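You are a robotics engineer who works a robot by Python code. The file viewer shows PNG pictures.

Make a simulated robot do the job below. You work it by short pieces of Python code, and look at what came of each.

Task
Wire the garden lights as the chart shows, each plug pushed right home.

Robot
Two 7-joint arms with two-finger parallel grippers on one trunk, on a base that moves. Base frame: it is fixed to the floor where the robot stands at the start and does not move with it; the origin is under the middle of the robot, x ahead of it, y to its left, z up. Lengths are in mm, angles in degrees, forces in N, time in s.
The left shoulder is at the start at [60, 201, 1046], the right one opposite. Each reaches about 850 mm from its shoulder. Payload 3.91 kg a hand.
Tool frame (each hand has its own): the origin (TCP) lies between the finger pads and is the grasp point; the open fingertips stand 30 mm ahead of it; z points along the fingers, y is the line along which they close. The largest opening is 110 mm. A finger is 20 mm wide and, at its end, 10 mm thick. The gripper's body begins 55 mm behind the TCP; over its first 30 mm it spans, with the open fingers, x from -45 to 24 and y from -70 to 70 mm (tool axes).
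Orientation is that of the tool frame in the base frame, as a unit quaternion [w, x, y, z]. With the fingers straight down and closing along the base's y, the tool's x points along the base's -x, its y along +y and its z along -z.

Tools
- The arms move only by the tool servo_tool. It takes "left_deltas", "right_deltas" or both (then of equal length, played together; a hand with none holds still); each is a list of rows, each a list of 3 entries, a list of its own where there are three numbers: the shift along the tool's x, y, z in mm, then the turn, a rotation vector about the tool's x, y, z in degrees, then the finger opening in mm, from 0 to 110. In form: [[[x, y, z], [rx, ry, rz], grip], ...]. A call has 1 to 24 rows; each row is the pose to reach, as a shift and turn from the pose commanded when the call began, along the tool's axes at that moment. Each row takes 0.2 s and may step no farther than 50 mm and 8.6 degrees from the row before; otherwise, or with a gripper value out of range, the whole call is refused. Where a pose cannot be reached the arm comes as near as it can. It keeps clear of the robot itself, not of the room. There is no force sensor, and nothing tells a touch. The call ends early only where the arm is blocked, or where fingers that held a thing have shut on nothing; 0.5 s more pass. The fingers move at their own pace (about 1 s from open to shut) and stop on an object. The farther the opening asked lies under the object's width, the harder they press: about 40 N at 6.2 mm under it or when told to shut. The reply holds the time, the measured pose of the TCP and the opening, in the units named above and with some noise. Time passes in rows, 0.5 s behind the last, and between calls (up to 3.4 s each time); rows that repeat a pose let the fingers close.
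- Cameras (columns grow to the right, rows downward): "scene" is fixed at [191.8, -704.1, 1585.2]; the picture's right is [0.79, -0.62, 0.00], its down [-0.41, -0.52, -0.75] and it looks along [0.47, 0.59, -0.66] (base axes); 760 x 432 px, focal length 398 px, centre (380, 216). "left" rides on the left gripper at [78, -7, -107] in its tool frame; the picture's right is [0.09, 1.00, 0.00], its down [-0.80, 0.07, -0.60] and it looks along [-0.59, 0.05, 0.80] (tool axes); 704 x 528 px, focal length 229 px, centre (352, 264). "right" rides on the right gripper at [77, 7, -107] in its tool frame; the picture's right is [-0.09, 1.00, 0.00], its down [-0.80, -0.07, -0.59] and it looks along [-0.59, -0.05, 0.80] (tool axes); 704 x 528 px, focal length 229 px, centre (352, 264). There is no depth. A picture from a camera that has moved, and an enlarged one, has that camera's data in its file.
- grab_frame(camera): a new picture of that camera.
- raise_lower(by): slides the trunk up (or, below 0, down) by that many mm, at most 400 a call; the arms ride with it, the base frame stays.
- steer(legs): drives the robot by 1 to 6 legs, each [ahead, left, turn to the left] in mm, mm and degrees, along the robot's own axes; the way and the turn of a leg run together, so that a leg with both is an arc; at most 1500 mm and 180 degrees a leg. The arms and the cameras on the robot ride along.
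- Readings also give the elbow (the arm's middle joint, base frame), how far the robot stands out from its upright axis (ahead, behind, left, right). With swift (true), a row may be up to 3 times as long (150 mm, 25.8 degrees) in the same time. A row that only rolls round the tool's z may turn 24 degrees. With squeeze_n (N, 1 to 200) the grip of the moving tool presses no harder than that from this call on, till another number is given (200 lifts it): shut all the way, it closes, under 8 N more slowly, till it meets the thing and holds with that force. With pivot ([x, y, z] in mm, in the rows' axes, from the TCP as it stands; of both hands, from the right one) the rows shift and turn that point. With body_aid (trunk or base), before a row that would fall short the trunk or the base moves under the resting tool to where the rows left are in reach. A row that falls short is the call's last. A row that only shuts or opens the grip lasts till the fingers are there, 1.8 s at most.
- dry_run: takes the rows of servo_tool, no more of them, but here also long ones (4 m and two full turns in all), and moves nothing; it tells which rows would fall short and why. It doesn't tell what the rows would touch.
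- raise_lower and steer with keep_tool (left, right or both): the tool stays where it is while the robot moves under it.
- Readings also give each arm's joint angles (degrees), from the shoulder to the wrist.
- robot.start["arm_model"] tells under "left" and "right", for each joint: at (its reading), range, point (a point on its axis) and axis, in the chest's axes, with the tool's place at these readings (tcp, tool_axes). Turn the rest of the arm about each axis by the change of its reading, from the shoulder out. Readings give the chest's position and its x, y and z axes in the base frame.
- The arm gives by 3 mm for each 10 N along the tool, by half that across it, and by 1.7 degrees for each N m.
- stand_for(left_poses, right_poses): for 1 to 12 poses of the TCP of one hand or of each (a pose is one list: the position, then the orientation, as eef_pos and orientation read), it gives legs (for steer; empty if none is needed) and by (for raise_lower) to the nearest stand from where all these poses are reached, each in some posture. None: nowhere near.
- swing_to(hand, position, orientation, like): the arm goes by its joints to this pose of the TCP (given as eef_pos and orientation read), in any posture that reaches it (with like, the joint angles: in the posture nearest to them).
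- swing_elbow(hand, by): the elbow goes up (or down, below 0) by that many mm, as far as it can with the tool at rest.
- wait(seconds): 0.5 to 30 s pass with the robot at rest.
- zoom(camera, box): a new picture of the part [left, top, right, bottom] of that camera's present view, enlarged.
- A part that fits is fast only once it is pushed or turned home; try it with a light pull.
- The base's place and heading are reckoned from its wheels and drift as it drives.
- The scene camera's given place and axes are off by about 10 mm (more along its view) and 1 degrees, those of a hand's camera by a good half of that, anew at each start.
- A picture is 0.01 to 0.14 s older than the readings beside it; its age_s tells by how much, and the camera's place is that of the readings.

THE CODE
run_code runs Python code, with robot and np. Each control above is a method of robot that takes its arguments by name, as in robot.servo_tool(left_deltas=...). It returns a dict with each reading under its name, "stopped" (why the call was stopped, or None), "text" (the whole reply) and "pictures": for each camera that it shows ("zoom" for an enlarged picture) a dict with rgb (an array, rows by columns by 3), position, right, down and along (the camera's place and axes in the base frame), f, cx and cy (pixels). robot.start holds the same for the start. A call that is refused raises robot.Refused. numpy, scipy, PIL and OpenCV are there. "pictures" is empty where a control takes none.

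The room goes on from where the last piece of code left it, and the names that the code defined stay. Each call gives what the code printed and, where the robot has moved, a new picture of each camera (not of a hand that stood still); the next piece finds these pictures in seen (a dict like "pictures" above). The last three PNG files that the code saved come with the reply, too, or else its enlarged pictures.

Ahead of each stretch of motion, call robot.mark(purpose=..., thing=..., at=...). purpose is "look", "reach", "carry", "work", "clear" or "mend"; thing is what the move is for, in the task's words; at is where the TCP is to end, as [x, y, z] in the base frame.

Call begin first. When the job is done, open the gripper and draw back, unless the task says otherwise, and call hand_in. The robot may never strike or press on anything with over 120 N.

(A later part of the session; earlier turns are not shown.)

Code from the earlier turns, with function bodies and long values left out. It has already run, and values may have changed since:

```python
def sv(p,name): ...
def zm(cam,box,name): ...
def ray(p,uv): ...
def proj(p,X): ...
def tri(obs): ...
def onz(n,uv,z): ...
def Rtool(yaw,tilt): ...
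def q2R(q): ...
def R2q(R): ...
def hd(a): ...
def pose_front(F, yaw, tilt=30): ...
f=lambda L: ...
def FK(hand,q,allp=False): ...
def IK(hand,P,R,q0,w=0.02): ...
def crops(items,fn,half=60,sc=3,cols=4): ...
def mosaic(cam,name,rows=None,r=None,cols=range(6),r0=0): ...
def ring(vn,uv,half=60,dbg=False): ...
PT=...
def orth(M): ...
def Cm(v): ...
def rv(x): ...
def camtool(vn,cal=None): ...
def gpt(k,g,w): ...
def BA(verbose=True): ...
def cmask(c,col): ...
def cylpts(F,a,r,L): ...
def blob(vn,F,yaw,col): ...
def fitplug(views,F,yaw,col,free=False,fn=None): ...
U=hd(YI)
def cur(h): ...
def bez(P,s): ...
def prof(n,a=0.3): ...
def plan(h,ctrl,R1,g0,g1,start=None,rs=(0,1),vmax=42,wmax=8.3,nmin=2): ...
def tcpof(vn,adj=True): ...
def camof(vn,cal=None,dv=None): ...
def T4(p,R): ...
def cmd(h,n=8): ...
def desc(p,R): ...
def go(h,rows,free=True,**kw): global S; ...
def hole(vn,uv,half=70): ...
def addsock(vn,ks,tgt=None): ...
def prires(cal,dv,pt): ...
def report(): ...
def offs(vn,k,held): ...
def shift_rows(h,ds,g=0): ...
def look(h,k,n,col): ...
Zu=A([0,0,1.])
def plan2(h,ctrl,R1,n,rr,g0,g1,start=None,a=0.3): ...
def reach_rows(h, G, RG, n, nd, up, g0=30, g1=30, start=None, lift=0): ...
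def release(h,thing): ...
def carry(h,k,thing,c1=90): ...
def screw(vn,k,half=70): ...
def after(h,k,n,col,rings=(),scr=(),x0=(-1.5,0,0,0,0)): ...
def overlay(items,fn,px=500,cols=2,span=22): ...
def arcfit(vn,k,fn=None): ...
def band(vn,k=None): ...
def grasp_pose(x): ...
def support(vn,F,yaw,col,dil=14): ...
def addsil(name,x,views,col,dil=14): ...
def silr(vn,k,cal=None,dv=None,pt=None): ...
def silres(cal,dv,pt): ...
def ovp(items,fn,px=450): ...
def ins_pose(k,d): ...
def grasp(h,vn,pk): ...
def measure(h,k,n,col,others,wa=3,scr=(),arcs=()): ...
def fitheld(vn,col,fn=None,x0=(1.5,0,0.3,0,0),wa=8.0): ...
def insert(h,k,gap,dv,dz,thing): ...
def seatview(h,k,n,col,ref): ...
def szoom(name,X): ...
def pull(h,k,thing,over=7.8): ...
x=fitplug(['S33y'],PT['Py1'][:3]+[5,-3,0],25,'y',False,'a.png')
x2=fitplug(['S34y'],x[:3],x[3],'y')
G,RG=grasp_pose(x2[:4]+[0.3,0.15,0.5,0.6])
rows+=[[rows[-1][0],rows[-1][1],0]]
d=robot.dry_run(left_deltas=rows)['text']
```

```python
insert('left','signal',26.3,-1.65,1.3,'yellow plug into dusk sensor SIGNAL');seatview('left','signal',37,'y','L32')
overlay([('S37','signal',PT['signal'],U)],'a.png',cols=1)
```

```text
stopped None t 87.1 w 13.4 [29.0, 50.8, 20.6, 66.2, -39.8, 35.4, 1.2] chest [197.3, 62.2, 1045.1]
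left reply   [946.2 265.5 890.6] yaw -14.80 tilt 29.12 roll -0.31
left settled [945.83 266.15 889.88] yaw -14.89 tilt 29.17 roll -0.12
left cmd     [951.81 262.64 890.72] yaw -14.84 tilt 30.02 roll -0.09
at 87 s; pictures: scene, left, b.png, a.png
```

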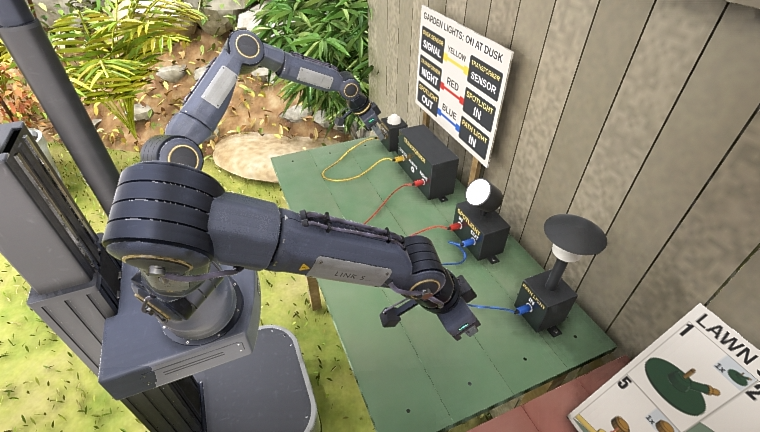

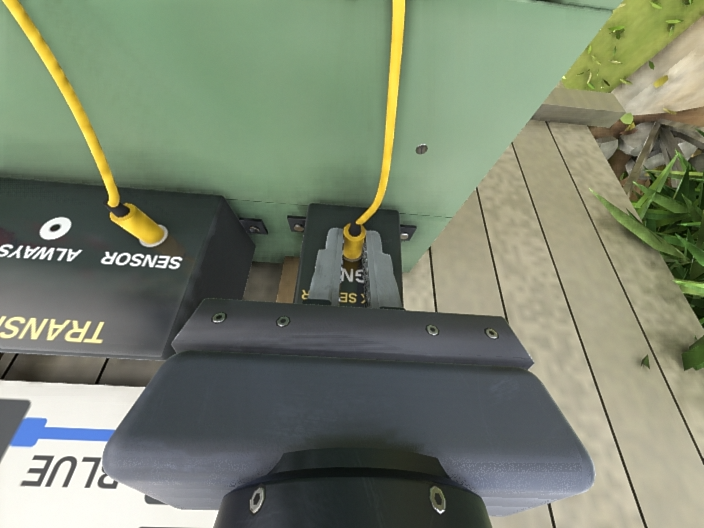

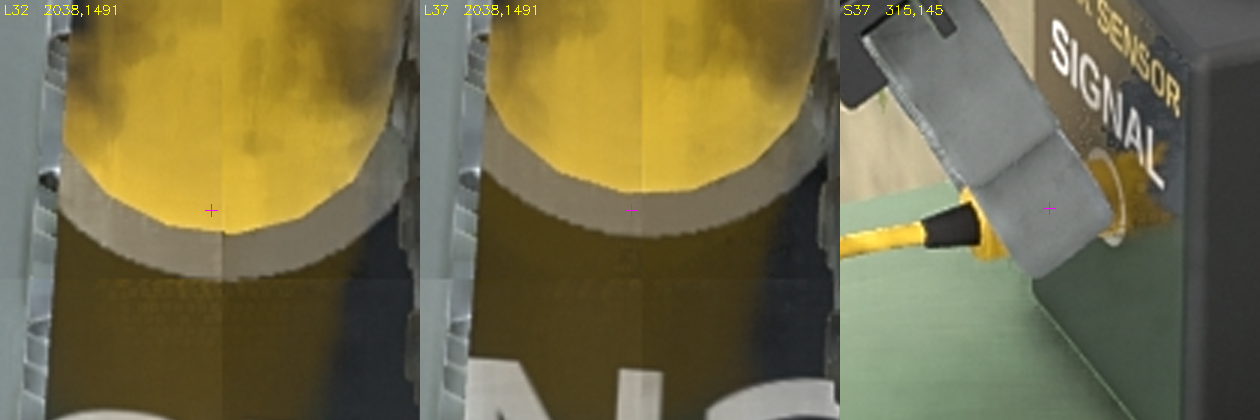

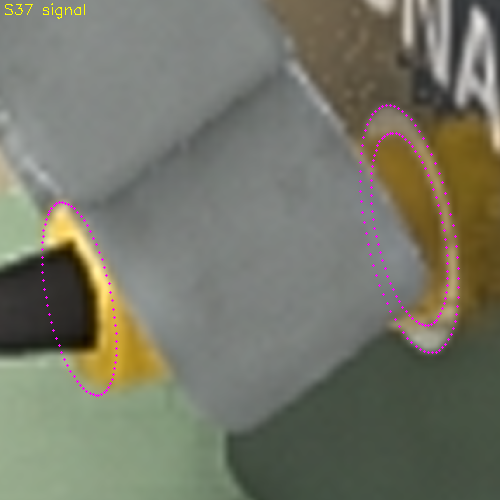

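```python
pull('left','signal','yellow plug in dusk sensor SIGNAL',7.3);seatview('left','signal',38,'y','L37')
```

```text
stopped None t 87.8 w 13.4 [29.2, 49.9, 20.1, 67.9, -40.0, 33.6, 2.0] chest [199.2, 61.9, 1044.8]
left reply   [945.8 265.5 890.2] yaw -14.70 tilt 29.95 roll -0.23
left settled [945.01 264.96 889.68] yaw -14.73 tilt 30.08 roll -0.21
left cmd     [943.12 264.94 890.72] yaw -14.84 tilt 30.02 roll -0.09
at 88 s; pictures: scene, b.png
```

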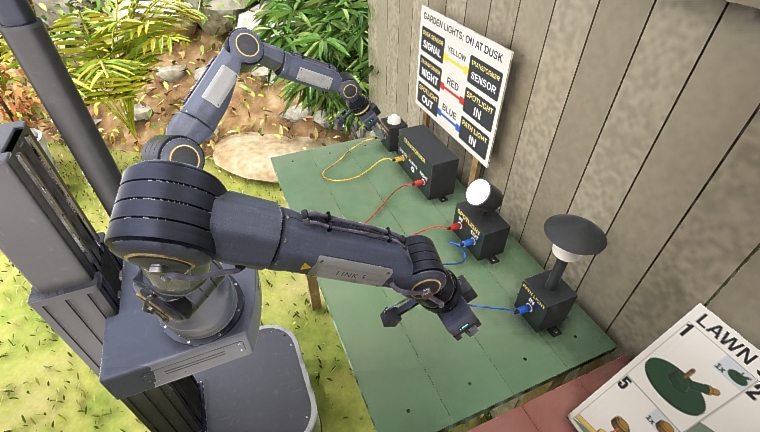

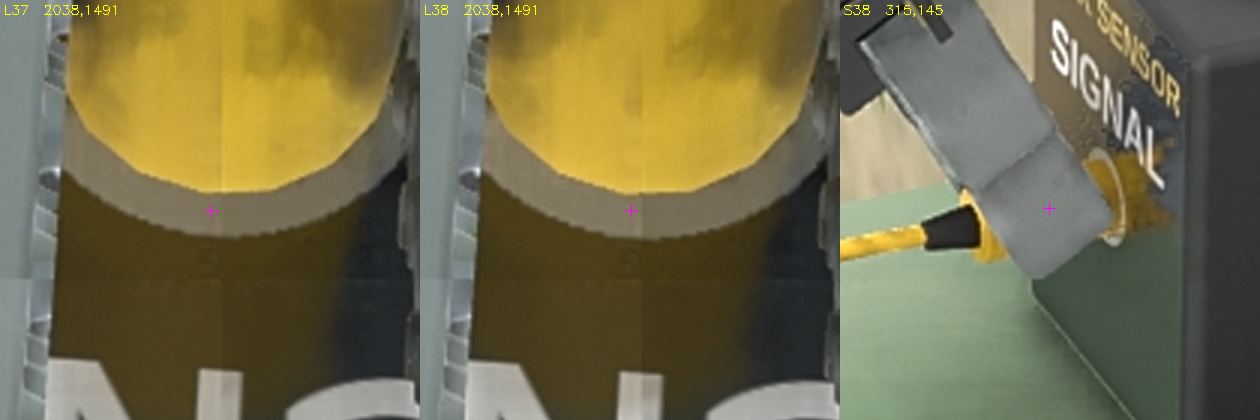

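```python
p0,R0=cmd('left');end=p0-210*U+130*Zu
rows=[[[0,0,0],[0,0,0],30]]+plan2('left',[p0+90*(-0.42*U+0.91*Zu),end],R0,11,(0,10),30,110)
rr=[[[0,0,0],[0,0,0],r_[2]] for r_ in rows]
d=robot.dry_run(left_deltas=rows,right_deltas=rr)['text'];print(d);assert d.startswith('every')
robot.mark(purpose='clear',thing='yellow plug in dusk sensor SIGNAL',at=end.round(1).tolist())
go('left',rows,right_deltas=rr)
ks=['signal','sensor','night','sin','sout','path']
for k in ks: szoom('F'+k,PT[k])
overlay([('F'+k,k,PT[k],U) for k in ks],'a.png',px=420,cols=3)
zm('scene',[310,95,580,345],'final')
```

```text
max step 37.9 mm 0.00 deg last [[146.0, -39.0, -65.0], [120.0, -32.0, -48.0], [90.0, -24.0, -33.0], [56.0, -15.0, -19.0], [27.0, -7.0, -8.0], [8.0, -2.0, -2.0], [0.0, 0.0, 0.0]]
every row is in reach
stopped None t 91.6 w 110.0 [51.1, 6.8, 31.1, 108.3, -17.5, 31.5, -14.4] chest [199.2, 62.1, 1045.5]
left reply   [ 739.4  320.1 1020.6] yaw -14.74 tilt 30.03 roll 0.03
left settled [ 740.42  318.39 1020.24] yaw -14.69 tilt 30.00 roll 0.03
left cmd     [ 739.82  318.86 1020.54] yaw -14.78 tilt 30.03 roll -0.11
right reply   [ 569.4 -469.8  979.1] yaw -14.94 tilt 29.79 roll 0.17
right settled [ 567.64 -471.2   980.14] yaw -15.12 tilt 29.88 roll 0.19
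right cmd     [ 569.24 -470.71  979.21] yaw -14.93 tilt 29.92 roll 0.13
at 92 s; pictures: scene, right, left, a.png, final.png
```

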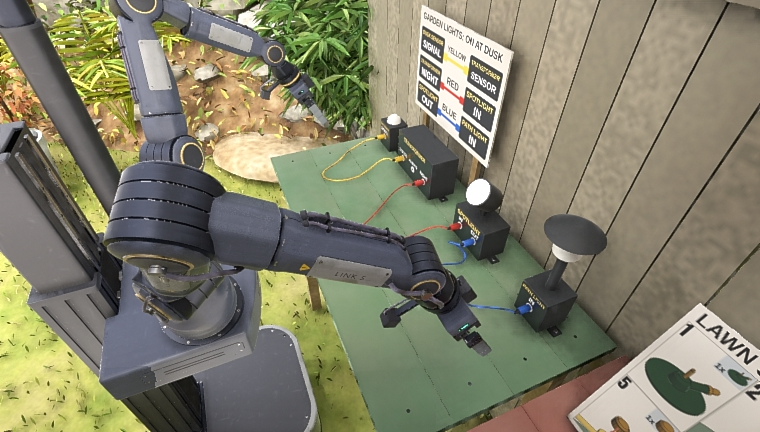

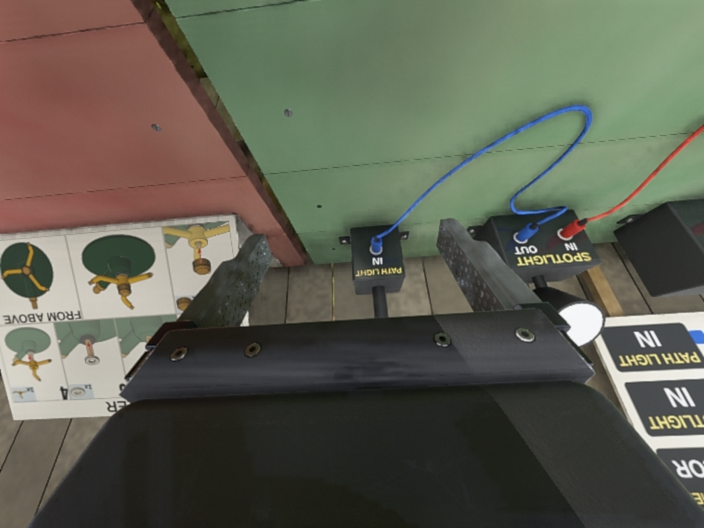

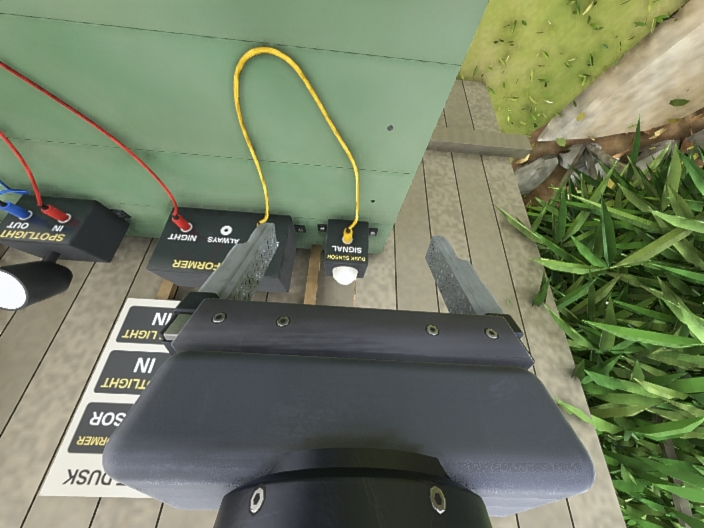

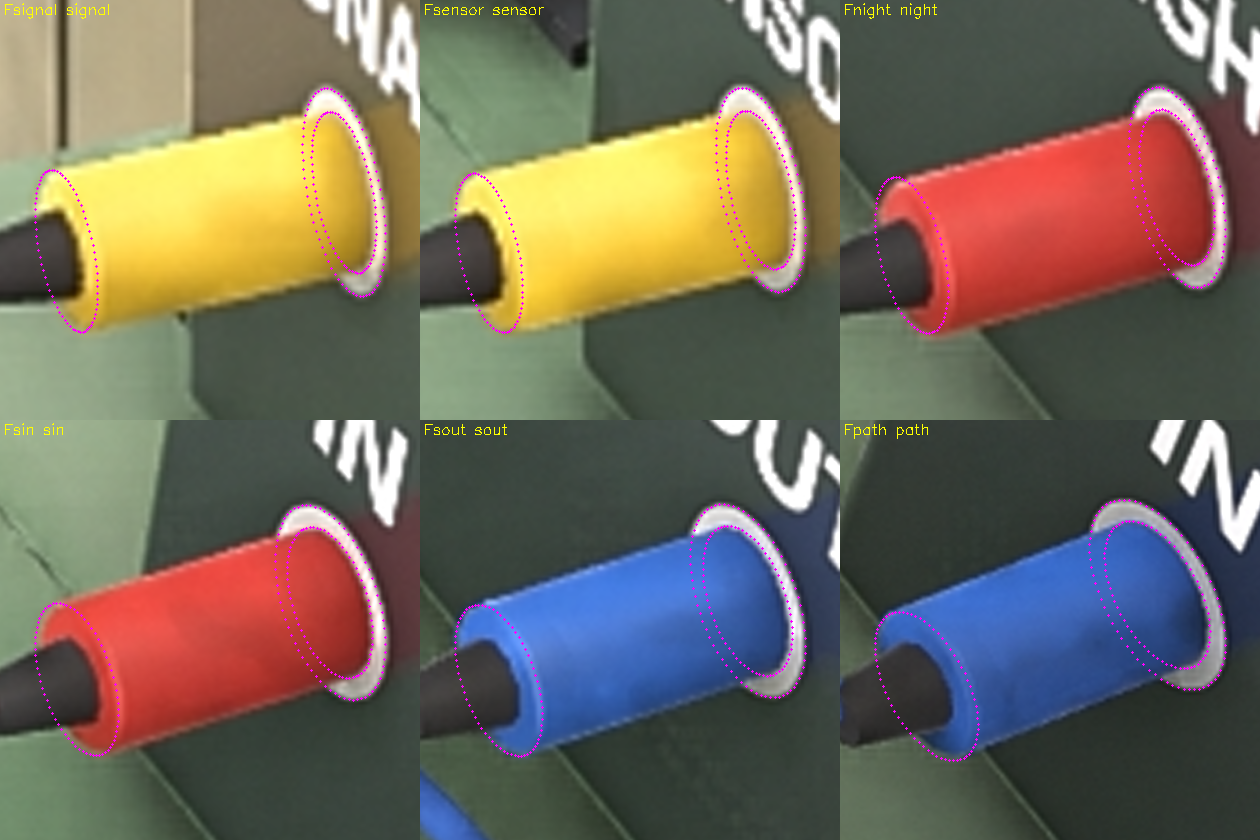

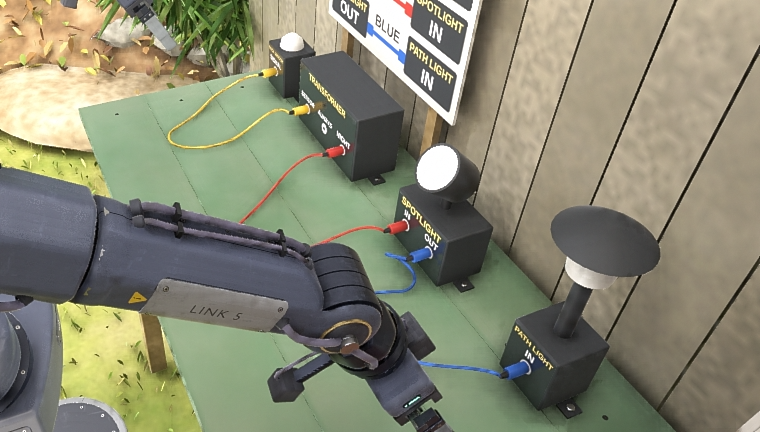

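Request:
hand_in()

```text
Handed in.
```

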